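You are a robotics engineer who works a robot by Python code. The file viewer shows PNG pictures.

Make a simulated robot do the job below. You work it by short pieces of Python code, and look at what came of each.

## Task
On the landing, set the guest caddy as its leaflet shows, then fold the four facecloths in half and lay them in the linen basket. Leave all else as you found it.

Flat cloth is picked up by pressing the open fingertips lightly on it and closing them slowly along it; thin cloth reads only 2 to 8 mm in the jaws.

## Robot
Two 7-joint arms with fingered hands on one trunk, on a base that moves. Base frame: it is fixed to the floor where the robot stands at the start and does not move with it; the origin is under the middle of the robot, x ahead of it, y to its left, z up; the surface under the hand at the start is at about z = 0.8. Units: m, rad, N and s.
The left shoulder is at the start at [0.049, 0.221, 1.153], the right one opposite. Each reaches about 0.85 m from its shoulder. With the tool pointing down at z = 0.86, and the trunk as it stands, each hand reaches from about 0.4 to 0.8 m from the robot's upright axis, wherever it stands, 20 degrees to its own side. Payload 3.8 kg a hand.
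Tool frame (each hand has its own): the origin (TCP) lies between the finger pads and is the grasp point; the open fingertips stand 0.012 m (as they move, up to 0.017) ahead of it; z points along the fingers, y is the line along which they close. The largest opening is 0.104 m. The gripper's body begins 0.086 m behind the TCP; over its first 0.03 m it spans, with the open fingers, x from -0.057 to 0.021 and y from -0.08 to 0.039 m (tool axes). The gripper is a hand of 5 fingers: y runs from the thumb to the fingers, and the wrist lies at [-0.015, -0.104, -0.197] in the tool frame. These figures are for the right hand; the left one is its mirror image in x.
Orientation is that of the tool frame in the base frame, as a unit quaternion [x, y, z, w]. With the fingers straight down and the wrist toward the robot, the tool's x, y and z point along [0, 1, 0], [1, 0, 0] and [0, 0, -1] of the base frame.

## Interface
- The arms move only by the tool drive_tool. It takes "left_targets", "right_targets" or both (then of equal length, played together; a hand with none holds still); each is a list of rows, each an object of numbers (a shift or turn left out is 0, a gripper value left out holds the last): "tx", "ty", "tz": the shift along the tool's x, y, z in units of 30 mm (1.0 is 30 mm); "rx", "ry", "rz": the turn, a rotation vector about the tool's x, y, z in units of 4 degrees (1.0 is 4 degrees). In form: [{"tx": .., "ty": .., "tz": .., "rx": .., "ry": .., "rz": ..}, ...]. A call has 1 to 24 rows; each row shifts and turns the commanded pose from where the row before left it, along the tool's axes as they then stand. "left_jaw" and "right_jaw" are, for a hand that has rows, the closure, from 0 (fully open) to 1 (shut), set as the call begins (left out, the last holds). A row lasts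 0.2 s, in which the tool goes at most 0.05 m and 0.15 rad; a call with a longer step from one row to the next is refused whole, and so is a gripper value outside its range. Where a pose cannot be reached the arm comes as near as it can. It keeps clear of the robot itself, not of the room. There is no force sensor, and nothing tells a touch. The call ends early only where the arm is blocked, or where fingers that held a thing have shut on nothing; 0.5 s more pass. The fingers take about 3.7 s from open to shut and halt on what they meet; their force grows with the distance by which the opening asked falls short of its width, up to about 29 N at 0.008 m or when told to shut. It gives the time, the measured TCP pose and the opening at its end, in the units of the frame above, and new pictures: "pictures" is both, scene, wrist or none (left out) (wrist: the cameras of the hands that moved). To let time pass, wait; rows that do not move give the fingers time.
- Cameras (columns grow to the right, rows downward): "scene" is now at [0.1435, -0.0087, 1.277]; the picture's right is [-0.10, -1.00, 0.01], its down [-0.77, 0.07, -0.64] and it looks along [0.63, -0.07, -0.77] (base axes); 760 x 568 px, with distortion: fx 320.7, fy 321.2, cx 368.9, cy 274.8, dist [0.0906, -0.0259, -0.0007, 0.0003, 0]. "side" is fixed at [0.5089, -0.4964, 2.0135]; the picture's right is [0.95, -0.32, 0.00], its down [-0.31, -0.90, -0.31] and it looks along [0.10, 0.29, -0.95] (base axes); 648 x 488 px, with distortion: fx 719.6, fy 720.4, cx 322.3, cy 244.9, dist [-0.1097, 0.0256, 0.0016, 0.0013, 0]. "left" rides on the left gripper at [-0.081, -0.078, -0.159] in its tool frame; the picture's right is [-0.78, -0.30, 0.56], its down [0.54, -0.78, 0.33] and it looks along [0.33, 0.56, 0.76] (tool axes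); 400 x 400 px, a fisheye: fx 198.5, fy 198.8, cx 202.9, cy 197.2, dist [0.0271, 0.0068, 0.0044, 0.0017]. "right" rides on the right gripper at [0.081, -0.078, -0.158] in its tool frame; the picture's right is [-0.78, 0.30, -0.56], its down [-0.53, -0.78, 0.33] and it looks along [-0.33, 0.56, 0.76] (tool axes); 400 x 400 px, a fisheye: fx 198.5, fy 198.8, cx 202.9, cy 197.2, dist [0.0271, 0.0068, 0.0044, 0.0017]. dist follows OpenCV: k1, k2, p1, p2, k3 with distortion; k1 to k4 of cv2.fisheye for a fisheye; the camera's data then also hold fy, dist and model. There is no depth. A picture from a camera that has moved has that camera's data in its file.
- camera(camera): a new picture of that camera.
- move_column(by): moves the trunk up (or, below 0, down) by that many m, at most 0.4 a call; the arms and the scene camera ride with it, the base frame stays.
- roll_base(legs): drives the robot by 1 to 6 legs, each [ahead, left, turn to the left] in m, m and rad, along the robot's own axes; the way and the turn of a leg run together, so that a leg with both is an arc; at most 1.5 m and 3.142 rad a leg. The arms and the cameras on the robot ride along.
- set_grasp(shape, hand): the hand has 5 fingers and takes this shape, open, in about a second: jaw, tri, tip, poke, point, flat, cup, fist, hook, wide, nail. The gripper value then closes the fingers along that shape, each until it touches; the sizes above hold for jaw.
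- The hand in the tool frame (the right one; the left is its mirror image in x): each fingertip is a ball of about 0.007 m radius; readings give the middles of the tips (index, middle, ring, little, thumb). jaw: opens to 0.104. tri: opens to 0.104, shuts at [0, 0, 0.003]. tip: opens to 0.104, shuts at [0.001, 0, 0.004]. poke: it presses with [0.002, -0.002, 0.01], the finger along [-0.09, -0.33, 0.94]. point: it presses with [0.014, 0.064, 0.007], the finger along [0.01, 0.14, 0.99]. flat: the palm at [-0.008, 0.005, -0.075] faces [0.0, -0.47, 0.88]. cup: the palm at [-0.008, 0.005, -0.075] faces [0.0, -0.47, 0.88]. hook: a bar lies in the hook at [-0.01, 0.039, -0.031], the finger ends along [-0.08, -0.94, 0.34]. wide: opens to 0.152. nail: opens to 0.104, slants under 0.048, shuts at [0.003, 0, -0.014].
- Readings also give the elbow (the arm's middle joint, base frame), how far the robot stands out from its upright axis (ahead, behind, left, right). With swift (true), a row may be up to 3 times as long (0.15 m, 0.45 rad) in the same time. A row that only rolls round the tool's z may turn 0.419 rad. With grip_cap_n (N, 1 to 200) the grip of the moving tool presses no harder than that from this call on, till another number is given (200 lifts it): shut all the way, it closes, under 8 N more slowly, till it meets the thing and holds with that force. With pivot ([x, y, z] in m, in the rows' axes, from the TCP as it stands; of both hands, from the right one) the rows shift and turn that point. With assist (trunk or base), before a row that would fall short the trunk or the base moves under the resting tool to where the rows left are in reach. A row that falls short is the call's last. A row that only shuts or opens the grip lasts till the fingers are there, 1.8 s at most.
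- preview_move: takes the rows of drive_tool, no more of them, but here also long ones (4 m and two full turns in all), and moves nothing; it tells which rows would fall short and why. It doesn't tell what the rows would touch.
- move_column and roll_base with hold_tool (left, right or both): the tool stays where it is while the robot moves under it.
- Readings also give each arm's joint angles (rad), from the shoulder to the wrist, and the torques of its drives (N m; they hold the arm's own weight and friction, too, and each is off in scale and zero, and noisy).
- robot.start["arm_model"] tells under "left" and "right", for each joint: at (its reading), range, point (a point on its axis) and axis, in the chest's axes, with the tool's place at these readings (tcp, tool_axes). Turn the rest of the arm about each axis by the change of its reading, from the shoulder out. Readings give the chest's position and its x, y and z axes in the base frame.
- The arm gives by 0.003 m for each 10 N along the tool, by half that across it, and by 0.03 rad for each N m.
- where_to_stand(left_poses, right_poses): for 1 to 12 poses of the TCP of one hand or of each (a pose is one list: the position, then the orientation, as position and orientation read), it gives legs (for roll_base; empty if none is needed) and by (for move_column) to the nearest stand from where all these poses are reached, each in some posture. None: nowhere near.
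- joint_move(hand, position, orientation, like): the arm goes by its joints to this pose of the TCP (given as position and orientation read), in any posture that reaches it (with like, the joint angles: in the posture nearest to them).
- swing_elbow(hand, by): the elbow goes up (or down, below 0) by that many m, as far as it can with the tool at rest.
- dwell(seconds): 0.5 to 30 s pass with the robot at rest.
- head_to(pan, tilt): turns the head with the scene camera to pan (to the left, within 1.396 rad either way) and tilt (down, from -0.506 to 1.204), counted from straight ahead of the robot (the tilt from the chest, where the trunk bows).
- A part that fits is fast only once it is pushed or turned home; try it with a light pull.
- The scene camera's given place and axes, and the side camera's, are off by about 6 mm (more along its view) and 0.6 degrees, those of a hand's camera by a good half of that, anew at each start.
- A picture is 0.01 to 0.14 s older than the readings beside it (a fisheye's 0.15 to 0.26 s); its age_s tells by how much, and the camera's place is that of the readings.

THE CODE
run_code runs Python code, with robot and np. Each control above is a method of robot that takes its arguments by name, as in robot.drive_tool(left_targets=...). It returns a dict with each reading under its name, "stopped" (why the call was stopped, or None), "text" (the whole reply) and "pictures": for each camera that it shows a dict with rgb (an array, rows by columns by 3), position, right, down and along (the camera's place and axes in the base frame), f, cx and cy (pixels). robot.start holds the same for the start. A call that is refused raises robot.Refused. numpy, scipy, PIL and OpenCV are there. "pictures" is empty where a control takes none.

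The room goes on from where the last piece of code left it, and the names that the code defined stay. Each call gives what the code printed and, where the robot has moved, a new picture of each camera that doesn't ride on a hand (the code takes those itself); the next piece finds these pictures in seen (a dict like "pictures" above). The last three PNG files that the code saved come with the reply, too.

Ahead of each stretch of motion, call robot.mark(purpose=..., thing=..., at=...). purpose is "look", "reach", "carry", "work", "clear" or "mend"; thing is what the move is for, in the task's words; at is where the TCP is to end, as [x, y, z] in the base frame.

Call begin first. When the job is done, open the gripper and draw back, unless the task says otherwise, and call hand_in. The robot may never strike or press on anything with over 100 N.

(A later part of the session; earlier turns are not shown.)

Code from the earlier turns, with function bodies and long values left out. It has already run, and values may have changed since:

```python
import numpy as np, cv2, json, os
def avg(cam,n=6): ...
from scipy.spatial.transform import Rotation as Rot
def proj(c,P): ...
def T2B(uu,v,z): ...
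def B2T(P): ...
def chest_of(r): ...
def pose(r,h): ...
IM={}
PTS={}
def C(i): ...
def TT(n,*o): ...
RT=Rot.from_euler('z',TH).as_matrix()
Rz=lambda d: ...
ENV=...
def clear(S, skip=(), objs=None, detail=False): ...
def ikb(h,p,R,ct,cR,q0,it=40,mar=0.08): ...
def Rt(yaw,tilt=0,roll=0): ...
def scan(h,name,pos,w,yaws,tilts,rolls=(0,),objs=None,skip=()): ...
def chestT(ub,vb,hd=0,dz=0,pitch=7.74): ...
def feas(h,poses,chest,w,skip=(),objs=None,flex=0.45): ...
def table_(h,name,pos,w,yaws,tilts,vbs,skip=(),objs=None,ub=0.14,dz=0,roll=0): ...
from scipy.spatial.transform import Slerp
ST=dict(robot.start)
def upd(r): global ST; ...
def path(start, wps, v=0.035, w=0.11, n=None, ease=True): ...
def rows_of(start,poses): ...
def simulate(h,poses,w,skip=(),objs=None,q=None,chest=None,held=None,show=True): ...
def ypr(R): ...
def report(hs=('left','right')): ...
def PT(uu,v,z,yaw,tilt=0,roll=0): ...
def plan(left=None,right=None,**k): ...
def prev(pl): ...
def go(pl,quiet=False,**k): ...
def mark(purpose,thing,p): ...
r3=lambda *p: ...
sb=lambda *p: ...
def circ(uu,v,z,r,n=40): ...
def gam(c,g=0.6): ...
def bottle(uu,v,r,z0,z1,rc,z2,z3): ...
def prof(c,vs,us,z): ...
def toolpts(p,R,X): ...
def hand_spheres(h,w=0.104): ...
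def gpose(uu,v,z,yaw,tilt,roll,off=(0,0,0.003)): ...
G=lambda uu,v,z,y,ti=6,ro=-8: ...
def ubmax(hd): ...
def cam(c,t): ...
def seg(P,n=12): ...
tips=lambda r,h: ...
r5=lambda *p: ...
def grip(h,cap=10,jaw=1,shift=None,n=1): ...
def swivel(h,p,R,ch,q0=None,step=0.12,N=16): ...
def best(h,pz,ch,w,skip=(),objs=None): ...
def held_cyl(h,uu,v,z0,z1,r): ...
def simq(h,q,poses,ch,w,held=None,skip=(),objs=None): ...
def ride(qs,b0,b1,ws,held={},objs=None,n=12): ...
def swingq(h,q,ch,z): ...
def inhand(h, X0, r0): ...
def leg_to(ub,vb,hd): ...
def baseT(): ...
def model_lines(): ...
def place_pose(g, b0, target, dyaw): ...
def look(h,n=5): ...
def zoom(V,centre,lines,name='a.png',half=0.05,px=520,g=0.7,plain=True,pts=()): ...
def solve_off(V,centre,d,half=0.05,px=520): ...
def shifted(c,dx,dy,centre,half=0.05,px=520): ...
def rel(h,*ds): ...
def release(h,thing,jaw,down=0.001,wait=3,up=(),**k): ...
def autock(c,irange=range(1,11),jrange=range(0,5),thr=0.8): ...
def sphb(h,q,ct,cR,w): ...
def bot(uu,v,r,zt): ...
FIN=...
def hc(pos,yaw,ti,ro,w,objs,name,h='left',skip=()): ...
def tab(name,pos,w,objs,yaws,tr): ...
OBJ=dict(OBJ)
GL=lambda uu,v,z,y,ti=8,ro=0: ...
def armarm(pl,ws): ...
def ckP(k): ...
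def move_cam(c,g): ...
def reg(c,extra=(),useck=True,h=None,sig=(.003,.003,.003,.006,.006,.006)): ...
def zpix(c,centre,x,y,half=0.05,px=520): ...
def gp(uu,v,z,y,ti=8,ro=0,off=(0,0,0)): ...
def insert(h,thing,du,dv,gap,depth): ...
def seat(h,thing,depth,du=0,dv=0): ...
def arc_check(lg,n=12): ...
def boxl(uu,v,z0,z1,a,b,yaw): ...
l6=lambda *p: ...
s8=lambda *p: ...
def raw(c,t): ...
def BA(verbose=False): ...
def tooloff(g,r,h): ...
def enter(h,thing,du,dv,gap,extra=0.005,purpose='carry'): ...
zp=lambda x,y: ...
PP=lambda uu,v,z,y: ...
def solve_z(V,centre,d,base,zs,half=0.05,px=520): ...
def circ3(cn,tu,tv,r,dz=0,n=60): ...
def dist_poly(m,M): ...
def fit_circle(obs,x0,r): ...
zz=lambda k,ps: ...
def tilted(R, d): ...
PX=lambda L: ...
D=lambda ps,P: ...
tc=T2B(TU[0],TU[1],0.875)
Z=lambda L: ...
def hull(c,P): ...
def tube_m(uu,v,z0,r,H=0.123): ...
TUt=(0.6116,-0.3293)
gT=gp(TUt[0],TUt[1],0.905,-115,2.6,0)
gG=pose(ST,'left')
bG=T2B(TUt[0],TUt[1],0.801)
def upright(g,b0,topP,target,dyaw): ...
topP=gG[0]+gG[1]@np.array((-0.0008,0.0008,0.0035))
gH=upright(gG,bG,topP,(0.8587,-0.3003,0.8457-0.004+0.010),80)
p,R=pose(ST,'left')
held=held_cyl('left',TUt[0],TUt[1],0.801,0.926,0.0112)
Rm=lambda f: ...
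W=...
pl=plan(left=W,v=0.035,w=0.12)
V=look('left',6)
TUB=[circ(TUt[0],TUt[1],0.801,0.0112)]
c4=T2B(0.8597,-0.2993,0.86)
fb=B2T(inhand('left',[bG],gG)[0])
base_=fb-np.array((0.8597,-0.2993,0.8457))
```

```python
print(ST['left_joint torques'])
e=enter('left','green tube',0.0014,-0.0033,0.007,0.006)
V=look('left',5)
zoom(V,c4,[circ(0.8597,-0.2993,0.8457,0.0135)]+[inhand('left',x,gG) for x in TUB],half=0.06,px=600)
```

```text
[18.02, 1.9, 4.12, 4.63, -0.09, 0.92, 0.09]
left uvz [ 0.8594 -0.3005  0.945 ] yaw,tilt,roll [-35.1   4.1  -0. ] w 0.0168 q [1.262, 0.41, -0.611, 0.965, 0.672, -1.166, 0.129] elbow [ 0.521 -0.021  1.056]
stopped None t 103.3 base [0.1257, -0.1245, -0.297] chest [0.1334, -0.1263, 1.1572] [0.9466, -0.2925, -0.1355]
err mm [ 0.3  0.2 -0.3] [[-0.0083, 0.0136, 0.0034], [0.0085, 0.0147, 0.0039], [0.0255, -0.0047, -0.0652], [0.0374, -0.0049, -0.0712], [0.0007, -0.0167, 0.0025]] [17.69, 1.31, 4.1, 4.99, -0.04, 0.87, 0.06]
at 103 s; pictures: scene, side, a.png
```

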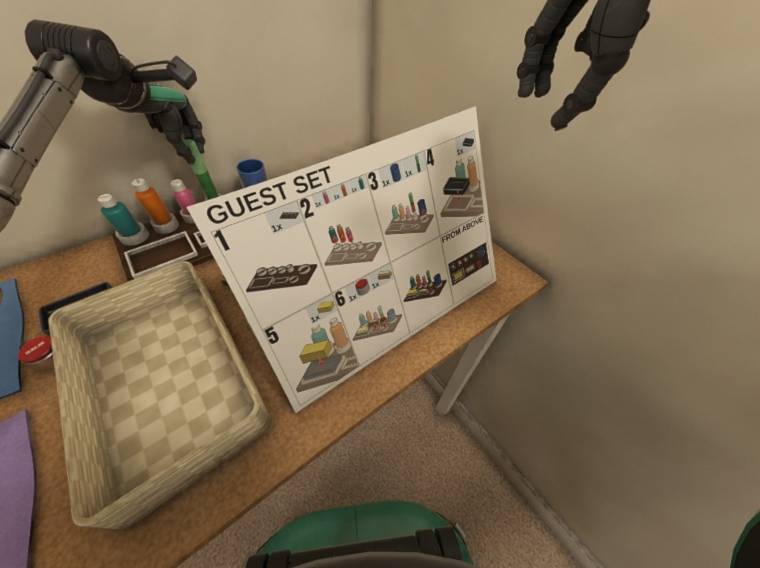

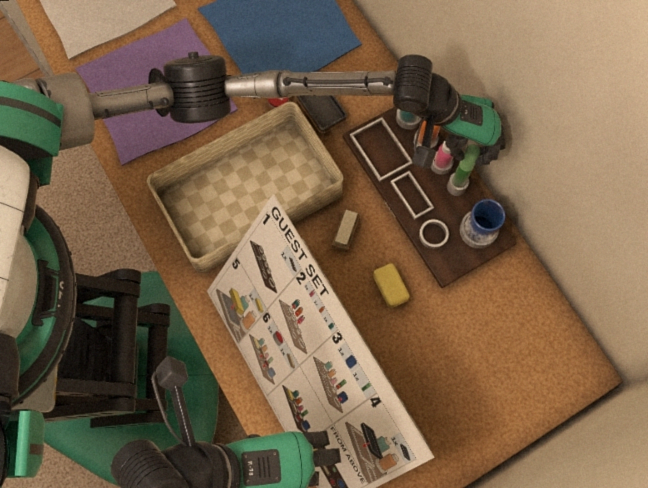

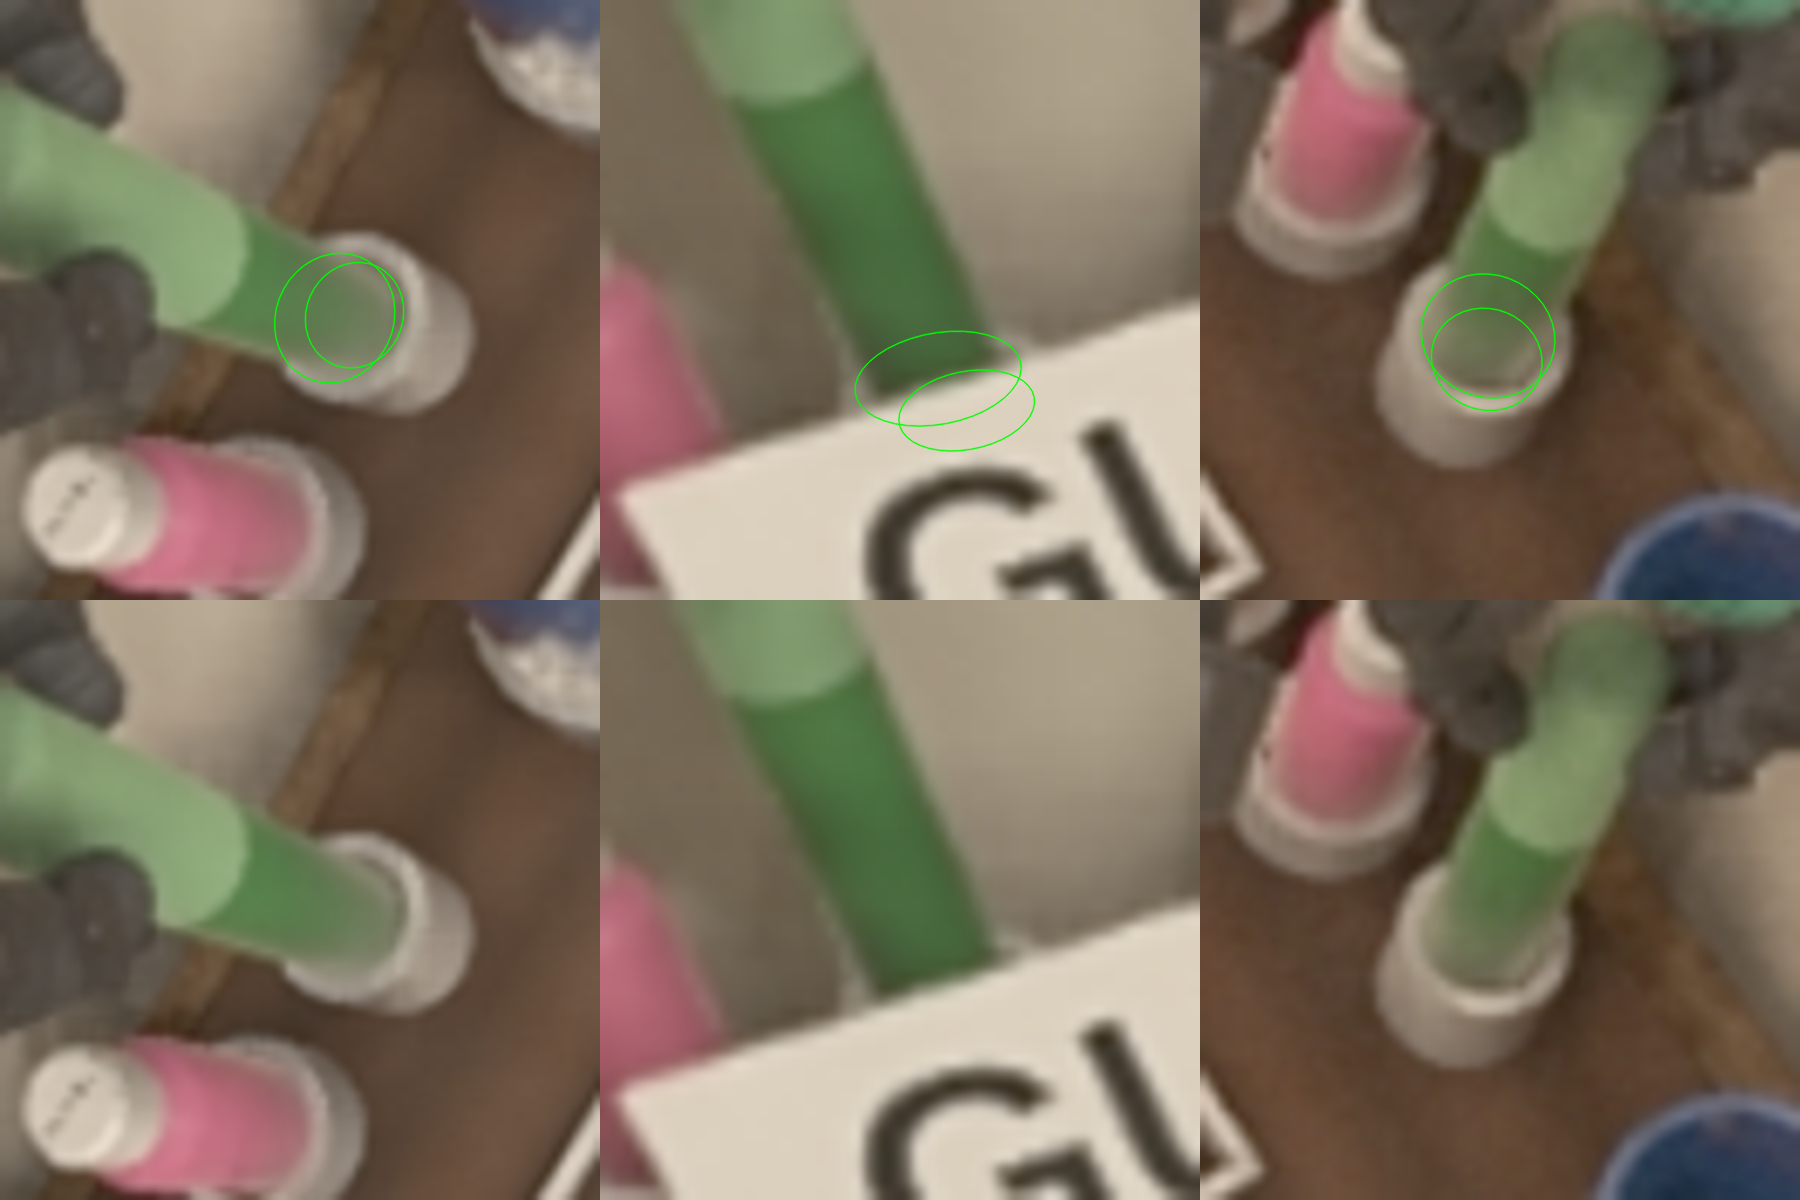

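```python
e=seat('left','green tube',0.023)
V=look('left',5)
zoom(V,T2B(0.8597,-0.2993,0.88),[circ(0.8597,-0.2993,0.8457,0.0135),circ(0.8597,-0.2993,0.8185+0.123,0.011)],half=0.09,px=600,plain=False)
```

```text
left uvz [ 0.8596 -0.3007  0.9233] yaw,tilt,roll [-35.1   4.2  -0.1] w 0.0168 q [1.229, 0.405, -0.611, 0.953, 0.665, -1.124, 0.126] elbow [ 0.518 -0.021  1.047]
stopped None t 104.7 base [0.1257, -0.1245, -0.297] chest [0.133, -0.1264, 1.1573] [0.9466, -0.2926, -0.1352]
err mm [ 0.2 -0.1  1.3] [16.53, 1.83, 3.29, 4.41, -0.14, 0.67, 0.1]
at 105 s; pictures: scene, side, a.png
```

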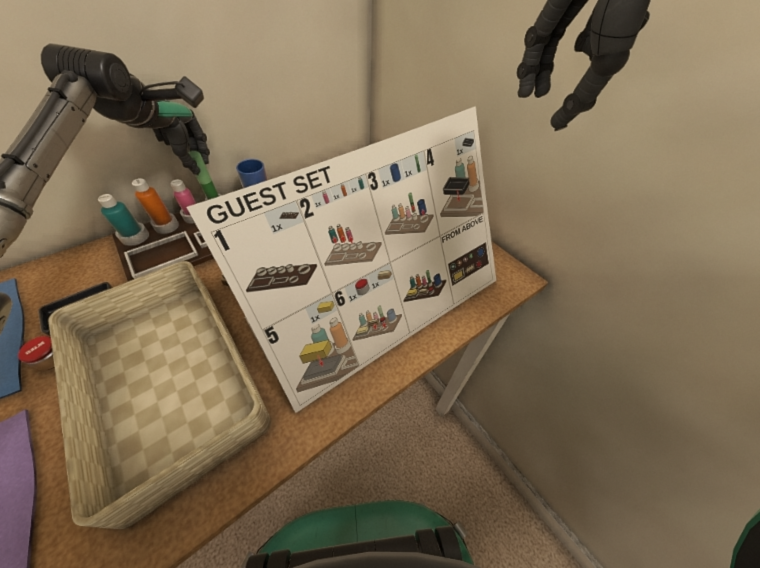

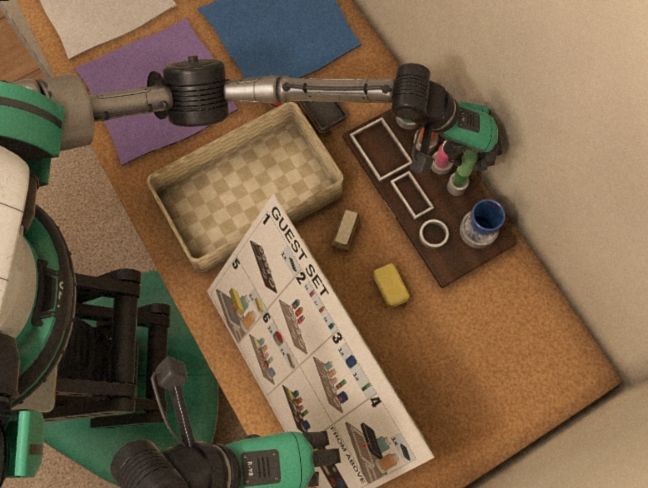

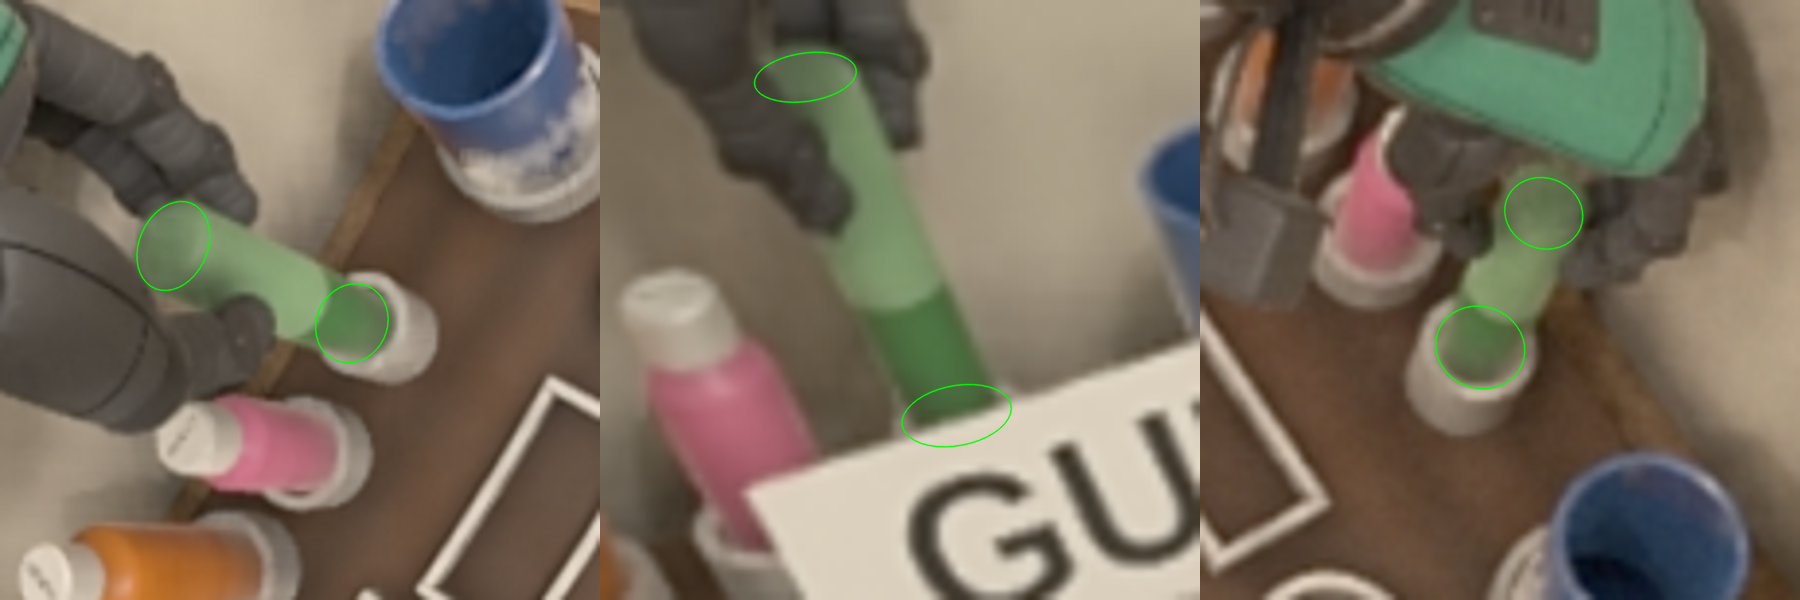

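```python
print(list(IM.keys())); print(OBJ['dish'],OBJ['soap'],OBJ['brush'],OBJ['balm']); print({k:B2T(PTS[k]).round(4) for k in PTS if k.startswith(('d','b','s'))})
dc=T2B(0.735,-0.033,0.815)
VV={}
for k in IM:
    c=C(k); d=dc-c['position']; m=proj(c,dc)
    if d@c['along']>0 and 5<m[0]<c['rgb'].shape[1]-5 and 5<m[1]<c['rgb'].shape[0]-5: VV[k]=c; print(k,np.linalg.norm(d).round(2),m.round(0))
VV['now']=V['hand']
DL=boxl(0.735,-0.033,0.804,0.822,0.029,0.046,0)
ks=list(VV); 
for i in range(0,min(len(ks),12),4): zoom({k:VV[k] for k in ks[i:i+4]},dc,DL,name='d%d.png'%i,half=0.07,px=450,g=0.55)
```

```text
['side0', 'scene0', 'L0', 'R0', 'R1', 'scene1', 'R2', 'scene2', 'scene6', 'L6', 'R6', 'L7', 'scene7', 'L8', 'L9']
('b', 0.7335, -0.0335, 0.029, 0.046, 0.822, 0) ('b', 0.658, -0.392, 0.022, 0.035, 0.828, -4) ('b', 0.6466, -0.264, 0.0135, 0.0345, 0.832, -51) ('c', 0.672, 0.0176, 0.02, 0.833)
{'bNR': array([0.6372, 0.0545, 0.8042]), 'bNL': array([0.6401, 0.2916, 0.8045]), 'bFR': array([0.8763, 0.0499, 0.8056]), 'dfFL': array([ 0.817 , -0.1142,  0.8248]), 'dfFR': array([ 0.8157, -0.2202,  0.8237]), 'dfNR': array([ 0.7452, -0.22  ,  0.8222]), 'dfNL': array([ 0.7471, -0.1127,  0.8218]), 'bfFL': array([ 0.8009, -0.2308,  0.8247]), 'bfNL': array([ 0.7602, -0.2311,  0.8259]), 'bra': array([ 0.6639, -0.2368,  0.8274]), 'brb': array([ 0.6773, -0.2526,  0.8281]), 'brc': array([ 0.6291, -0.2924,  0.8296]), 'brd': array([ 0.6155, -0.2767,  0.8288]), 'bfNR': array([ 0.7583, -0.3126,  0.8246]), 'bfFR': array([ 0.7992, -0.3132,  0.8253]), 'dFL': array([0.7609, 0.0111, 0.8263]), 'dFR': array([ 0.7621, -0.0784,  0.8328]), 'dNR': array([ 0.7113, -0.0765,  0.8116]), 'dNL': array([0.708 , 0.0115, 0.8217]), 'balm': array([0.6717, 0.0186, 0.8313])}
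side0 1.37 [321. 106.]
scene0 0.76 [274. 211.]
L0 0.43 [204. 142.]
R0 0.58 [77. 39.]
scene1 0.76 [274. 211.]
scene2 0.76 [274. 211.]
scene6 0.65 [349. 247.]
L6 0.35 [300. 134.]
R6 0.46 [123. 194.]
L7 0.42 [209. 260.]
scene7 0.73 [ 81. 307.]
L9 0.26 [264. 321.]
at 105 s; pictures: d0.png, d4.png, d8.png
```

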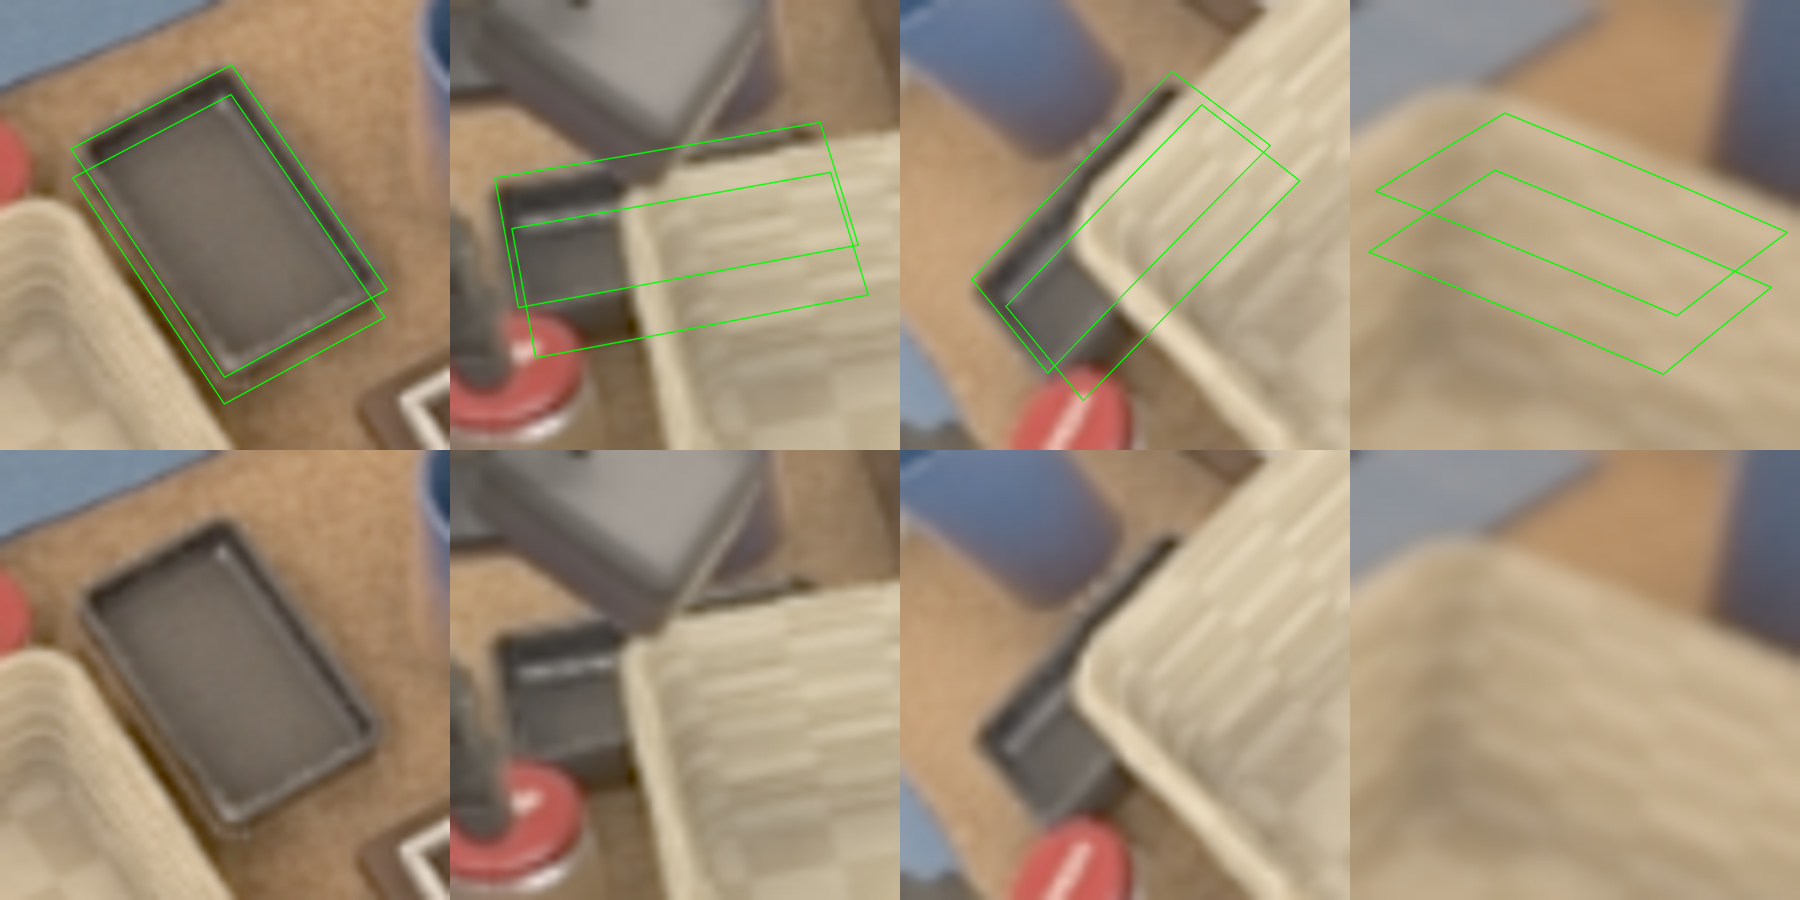

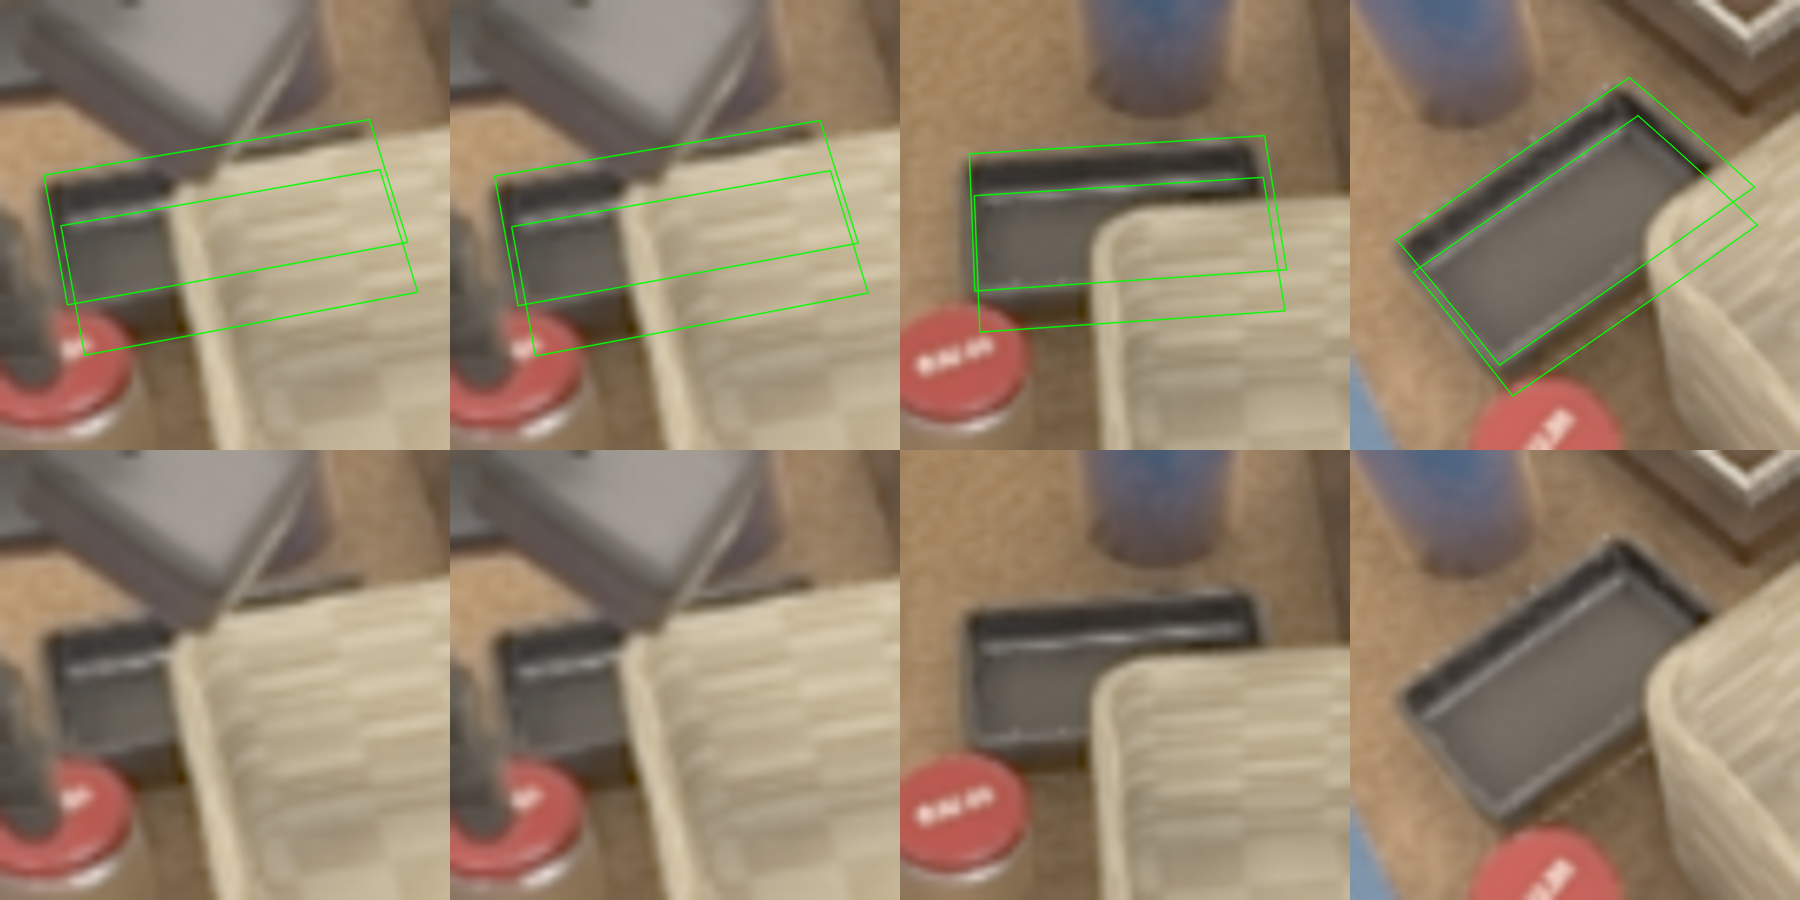

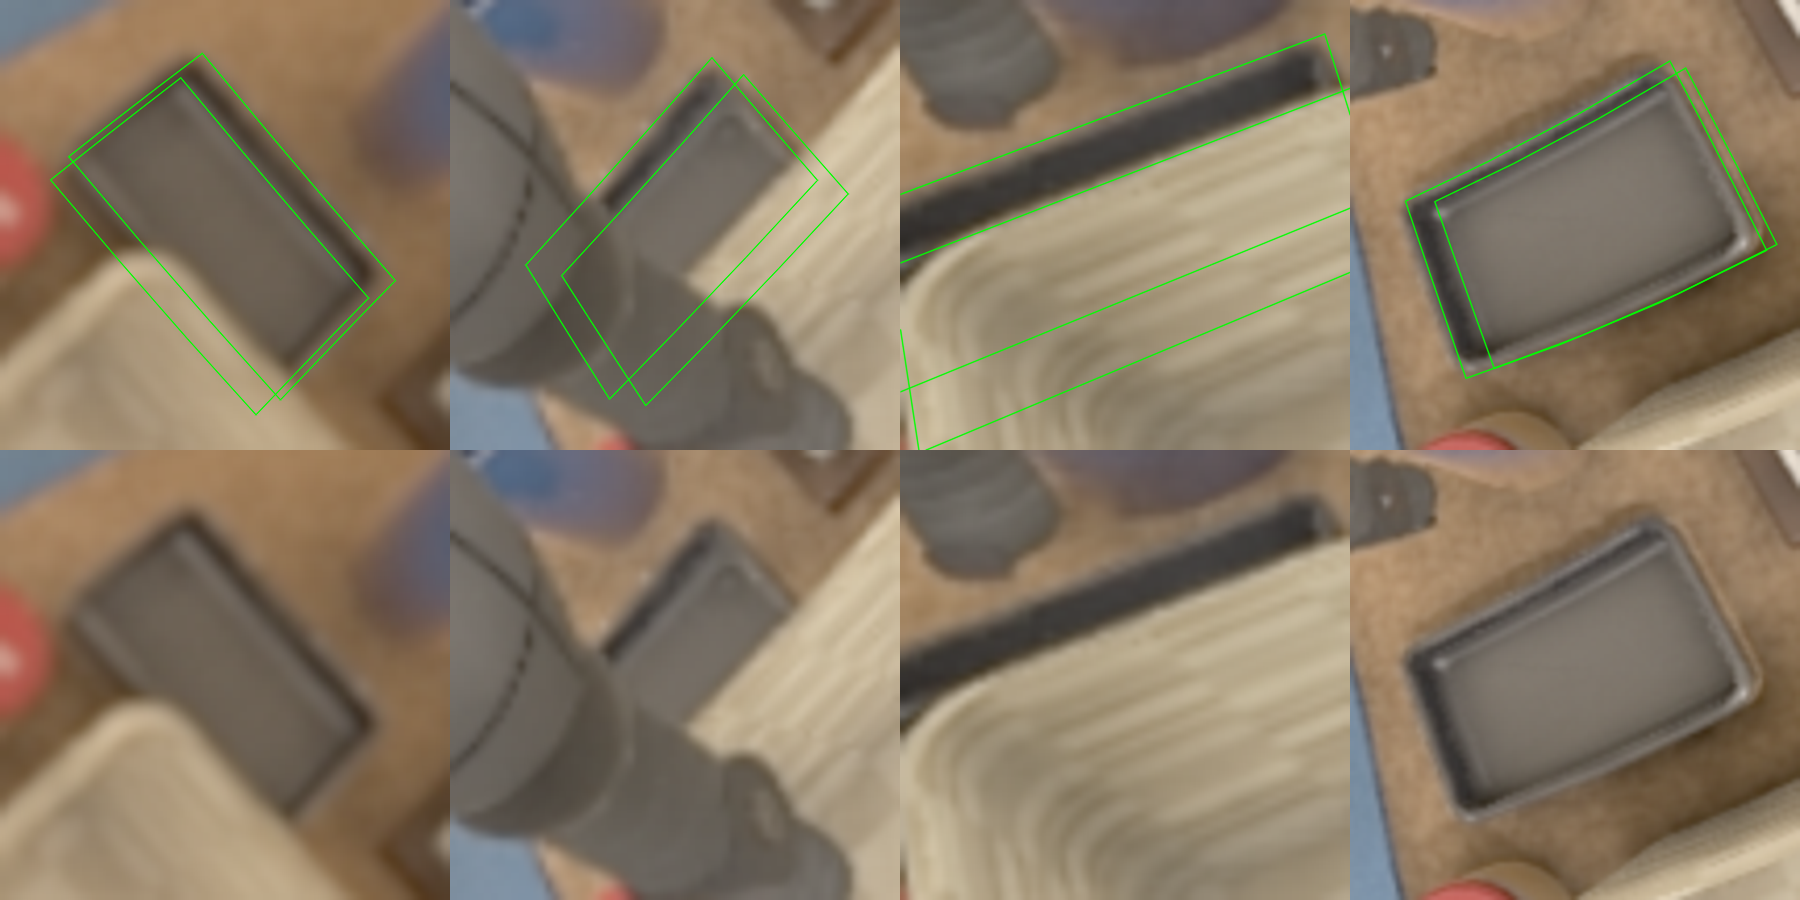

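```python
print({k:OBJ[k] for k in ('teal','orange','pink','green','cup')}); print(list(ENV))
DI=(0.7345,-0.0325); DFc=B2T(np.mean([PTS[k] for k in ('dfFL','dfFR','dfNR','dfNL')],0)); print(DFc)
p,R=pose(ST,'left')
for ro in (0,8,-8):
    gD=gp(DI[0],DI[1],0.8135,-90,0,ro)
    W=[(p+RT@np.array((0,0,0.04)),R),PT(0.80,-0.24,0.985,-48,3),PT(0.745,-0.09,0.96,-80,0,ro),(gD[0]+np.array((0,0,0.06)),gD[1]),gD]
    P=path((p,R),W); print(ro); q=simulate('left',P[4:],0.104,skip=('dish','table','green'))
    gP=place_pose(gD,T2B(*DI,0.804),(DFc[0],DFc[1],0.822),0)
    P2=path(gD,[(gD[0]+np.array((0,0,0.04)),gD[1]),(gP[0]+np.array((0,0,0.025)),gP[1]),gP]); simulate('left',P2,0.09,skip=('dish','table'),q=q)
    S,_=sphb('left',ikb('left',gP[0][None],gP[1][None],*chest_of(ST),q[None],it=30,mar=0.03)[0],*chest_of(ST),0.1); print(clear(S[0],('dish','table'),None,True))
```

```text
{'teal': ('c', 0.863, -0.138, 0.015, 0.912), 'orange': ('c', np.float64(0.8617445438070508), np.float64(-0.19487398223400199), 0.014, 0.922), 'pink': ('c', 0.863, -0.249, 0.013, 0.901), 'green': ('c', 0.86, -0.2995, 0.011, 0.942), 'cup': ('c', np.float64(0.8449469866117962), np.float64(-0.3874989493031405), 0.027, 0.896)}
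['table', 'wallB', 'wallR', 'leaflet', 'gus1', 'gus2', 'bL', 'bR', 'bN', 'bF', 'caddy', 'ring_teal', 'ring_orange', 'ring_pink', 'ring_green', 'ring_cup', 'ring_balm', 'wallL']
[ 0.7812 -0.1668  0.8231]
0
left n 12 worst [((0.0052, 'caddy', 5), 11, 1.4143894800984312e-16), ((0.0066, 'caddy', 5), 10, 2.539563140870987e-16), ((0.0275, 'caddy', 5), 9, 2.537230457505633e-16)] maxerr 0.0000 
   q [ 0.5   0.97 -0.18  1.33  1.56 -1.39 -1.18] elbow [0.44  0.183 1.004] reach 0.524
left n 8 worst [((0.0062, 'caddy', 0), 7, 6.001111479919391e-16), ((0.0136, 'orange', 18), 6, 5.724442113147665e-16), ((0.016, 'caddy', 5), 0, 3.65519010231072e-16)] maxerr 0.0000 
   q [ 0.95  0.66 -0.44  1.03  1.34 -1.4  -1.09] elbow [0.497 0.072 1.009] reach 0.569
[(0.0062, 'caddy', 0), (0.0121, 'orange', 18), (0.0252, 'teal', 16), (0.0412, 'ring_orange', 10)]
8
left n 12 worst [((0.0052, 'caddy', 5), 11, 3.7606528676799075e-16), ((0.0073, 'caddy', 5), 10, 2.701876592156968e-16), ((0.0276, 'caddy', 0), 9, 4.668290599260811e-16)] maxerr 0.0000 
   q [ 0.34  1.03 -0.11  1.49  1.56 -1.23 -1.19] elbow [0.422 0.207 1.009] reach 0.497
left n 8 worst [((0.0051, 'caddy', 0), 7, 5.495023506764364e-16), ((0.0166, 'caddy', 0), 0, 2.6614558718148834e-16), ((0.0177, 'caddy', 0), 6, 3.040222239004721e-16)] maxerr 0.0000 
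   q [ 0.84  0.73 -0.44  1.22  1.32 -1.27 -1.06] elbow [0.484 0.099 0.999] reach 0.542
[(0.0051, 'caddy', 0), (0.0244, 'orange', 18), (0.0323, 'teal', 16), (0.0444, 'ring_pink', 5)]
-8
left n 12 worst [((0.0052, 'caddy', 5), 11, 2.691700449480033e-16), ((0.0062, 'caddy', 5), 10, 1.669854099770594e-16), ((0.0268, 'caddy', 5), 9, 1.8837577747624973e-16)] maxerr 0.0000 
   q [ 0.65  0.9  -0.24  1.16  1.55 -1.53 -1.17] elbow [0.46  0.157 1.005] reach 0.552
left n 8 worst [((0.0007, 'orange', 18), 7, 2.9164342733578417e-16), ((0.0008, 'orange', 18), 6, 3.0375510929691467e-16), ((0.0079, 'orange', 18), 5, 6.824294660278418e-17)] maxerr 0.0000 
   q [ 1.09  0.58 -0.46  0.77  1.35 -1.5  -1.14] elbow [0.512 0.041 1.029] reach 0.597
[(0.0007, 'orange', 18), (0.0049, 'caddy', 5), (0.0122, 'teal', 28), (0.0342, 'ring_orange', 15)]
at 105 s; pictures: none, as the robot has not moved
```

```python
pl={'left':rel('left',*([(0,0,0.001)]*4+[(0,0,0.012),(-0.001,0,0.03),(-0.006,0.002,0.05)]))}; mark('clear','green tube',pl['left'][-1][0]); go(pl,left_jaw=0.66)
p,R=pose(ST,'left')
gD=gp(DI[0],DI[1],0.8135,-90,0,6,off=(0.003,0.002,0.003))
W=[PT(0.805,-0.24,0.985,-48,3,2),PT(0.75,-0.10,0.955,-76,1,5),(gD[0]+RT@np.array((0,-0.006,0.07)),Rt(-88,0,6)),(gD[0]+np.array((0,0,0.035)),gD[1])]
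pl=plan(left=W,v=0.038,w=0.12); simulate('left',pl['left'][:5],0.06); simulate('left',pl['left'],0.104,skip=('green',)); prev(pl)
mark('reach','soap dish',gD[0]); go(pl,left_jaw=0.0)
V=look('left',6); IM['L10']=V['hand']
DL=boxl(DI[0],DI[1],0.804,0.821,0.0285,0.045,0)
zoom(V,dc,DL,half=0.09,px=620,pts=list(tips(ST,'left')))
```

```text
left uvz [ 0.8534 -0.2983  0.972 ] yaw,tilt,roll [-35.1   4.2   0.1] w 0.0366 q [1.293, 0.44, -0.63, 1.023, 0.698, -1.225, 0.159] elbow [ 0.524 -0.014  1.064]
stopped None t 106.5 base [0.1257, -0.1245, -0.297] chest [0.1338, -0.1262, 1.1565] [0.9465, -0.2925, -0.1363]
left n 5 worst [((0.0266, 'green', 5), 0, 2.887302747038908e-16), ((0.032, 'green', 0), 1, 3.6214719841037087e-16), ((0.0476, 'green', 0), 2, 3.7077990349340095e-16)] maxerr 0.0000 
   q [ 0.96  0.86 -0.42  1.55  1.16 -1.36 -0.27] elbow [0.496 0.123 1.036] reach 0.486
left n 12 worst [((0.0191, 'dish', 19), 11, 3.895200324321465e-16), ((0.0206, 'wallB', 6), 0, 2.887302747038908e-16), ((0.0291, 'dish', 19), 10, 3.415698165053439e-16)] maxerr 0.0000 
   q [ 0.4   1.1  -0.15  1.51  1.63 -1.27 -1.13] elbow [0.43  0.213 1.028] reach 0.492
every row is in reach
left uvz [ 0.7293 -0.0376  0.848 ] yaw,tilt,roll [-89.9   0.5   5.9] w 0.0964 q [0.379, 1.086, -0.124, 1.518, 1.618, -1.274, -1.124] elbow [0.427 0.212 1.023]
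stopped None t 109.4 base [0.1257, -0.1245, -0.297] chest [0.1335, -0.1263, 1.1568] [0.9466, -0.2925, -0.1358]
at 119 s; pictures: scene, side, a.png
```

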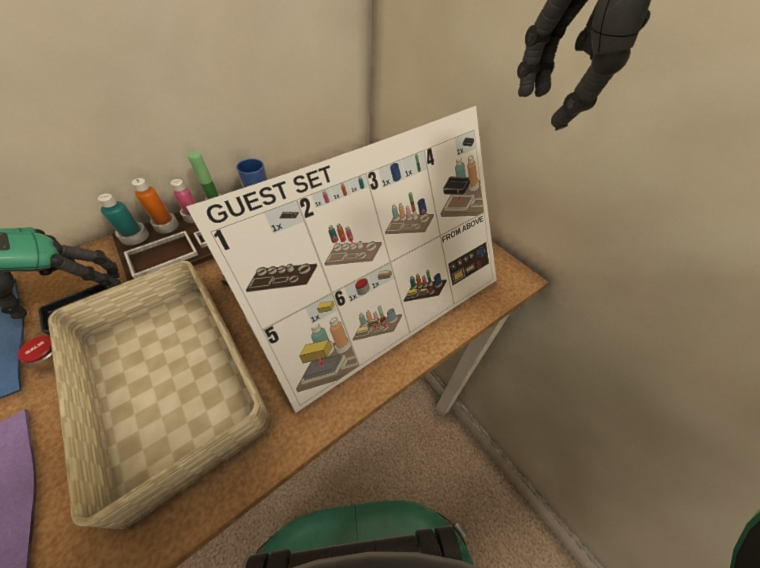

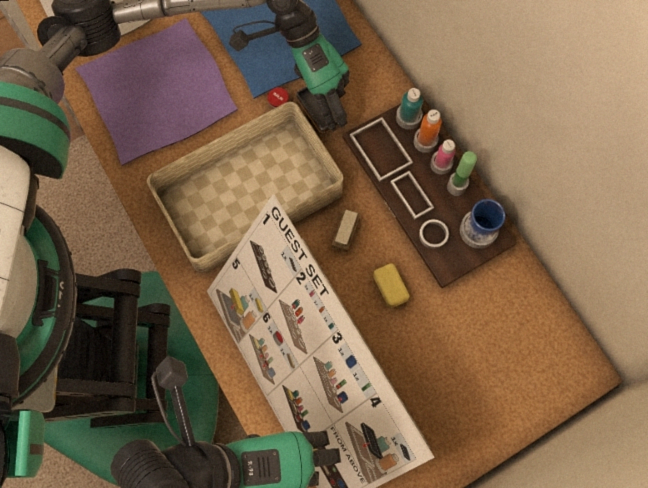

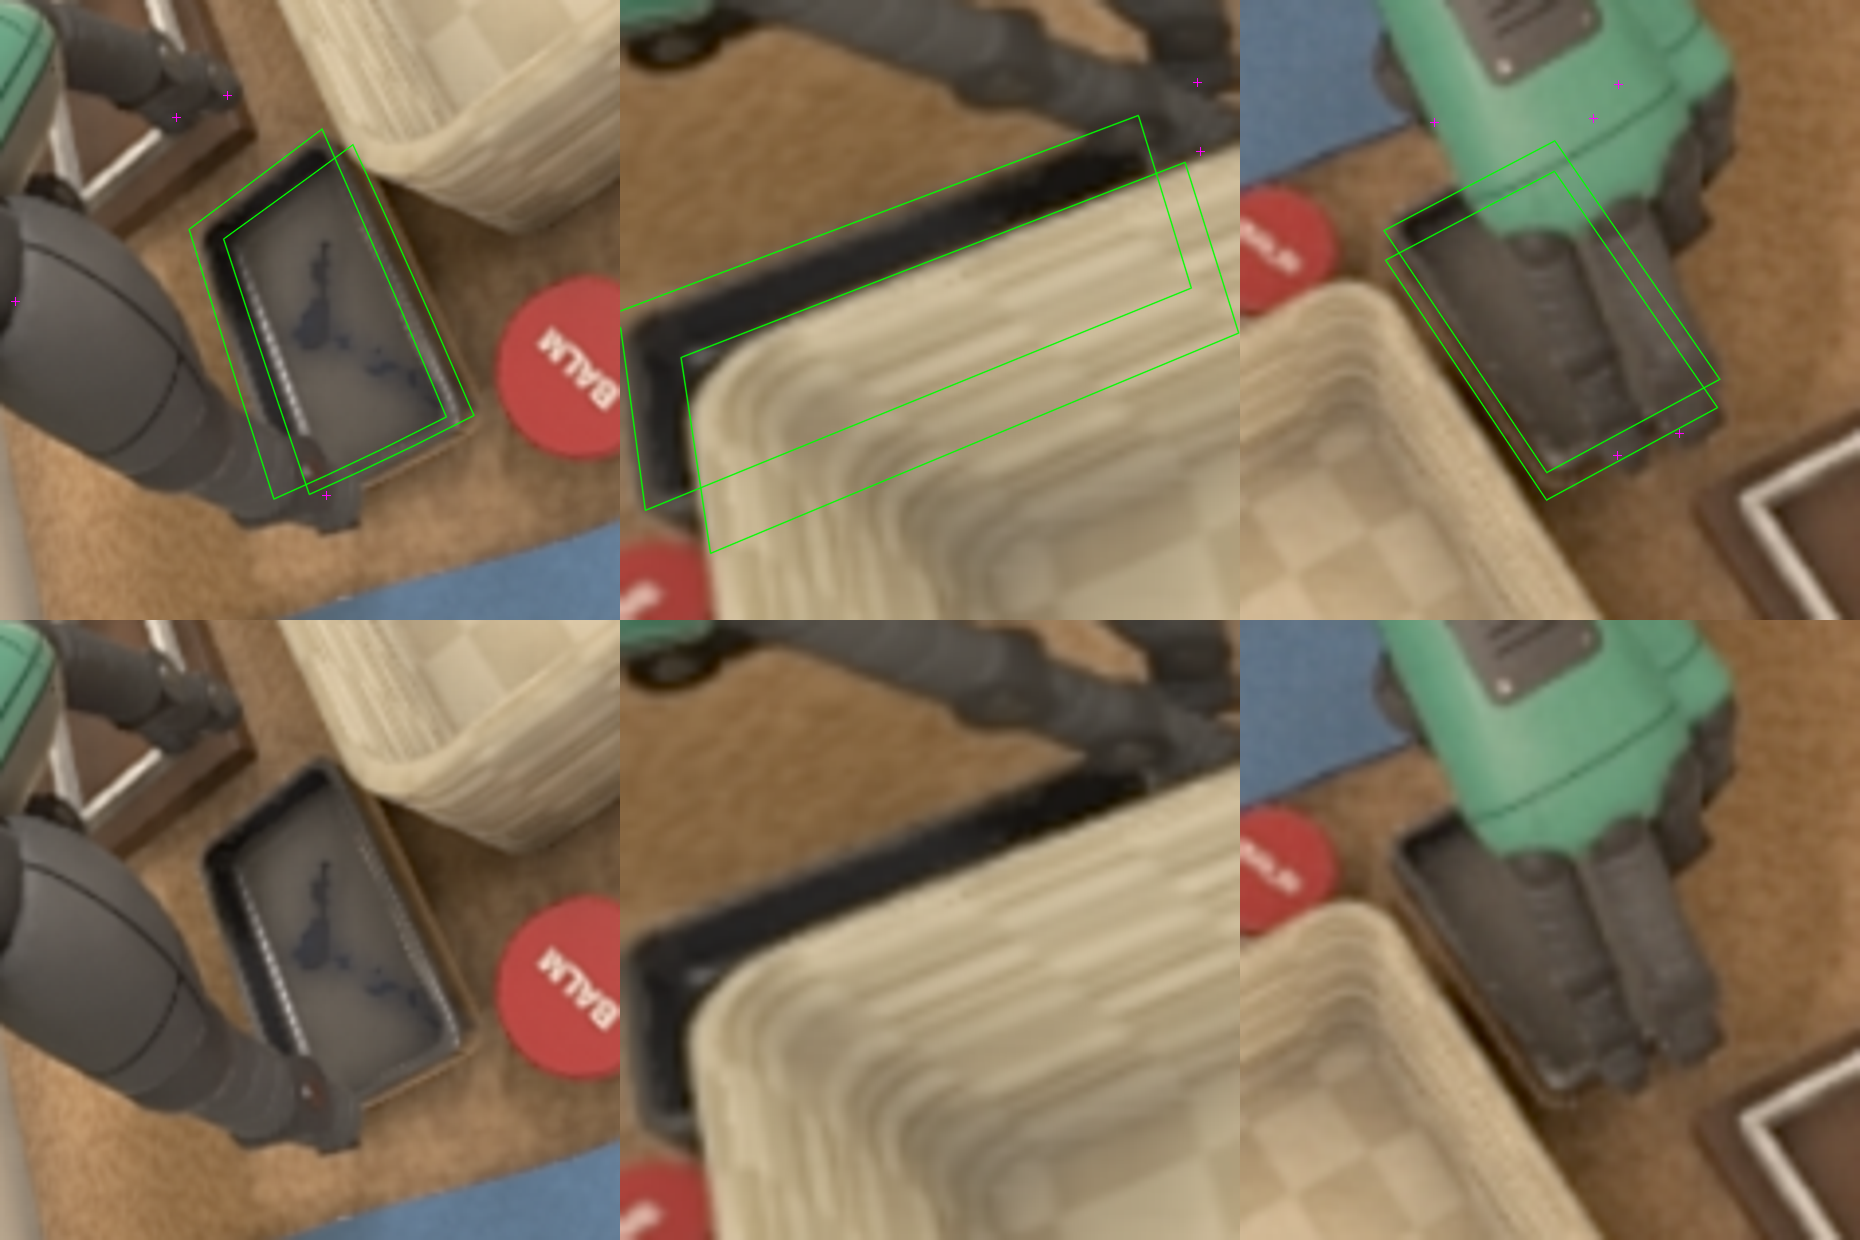

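```python
upd(robot.camera(camera='left')); report(('left',)); print(ST['left_fingertips'])
del IM['L10']
Vh=cam(avg('left',8),'left'); V['hand']=Vh
zoom({'hand':Vh},dc,[],half=0.07,px=1100,g=0.55,plain=False,pts=list(tips(ST,'left')))
```

```text
left uvz [ 0.7293 -0.0376  0.848 ] yaw,tilt,roll [-89.9   0.5   5.9] w 0.0964 q [0.379, 1.086, -0.124, 1.518, 1.618, -1.274, -1.124] elbow [0.427 0.212 1.023]
stopped None t 109.4 base [0.1257, -0.1245, -0.297] chest [0.1335, -0.1263, 1.1568] [0.9466, -0.2925, -0.1358]
[[-0.0101, 0.0548, 0.0052], [0.0076, 0.0588, 0.0044], [0.0253, -0.0066, -0.0559], [0.035, -0.0089, -0.0616], [-0.0004, -0.0592, 0.0]]
at 125 s; pictures: a.png
```

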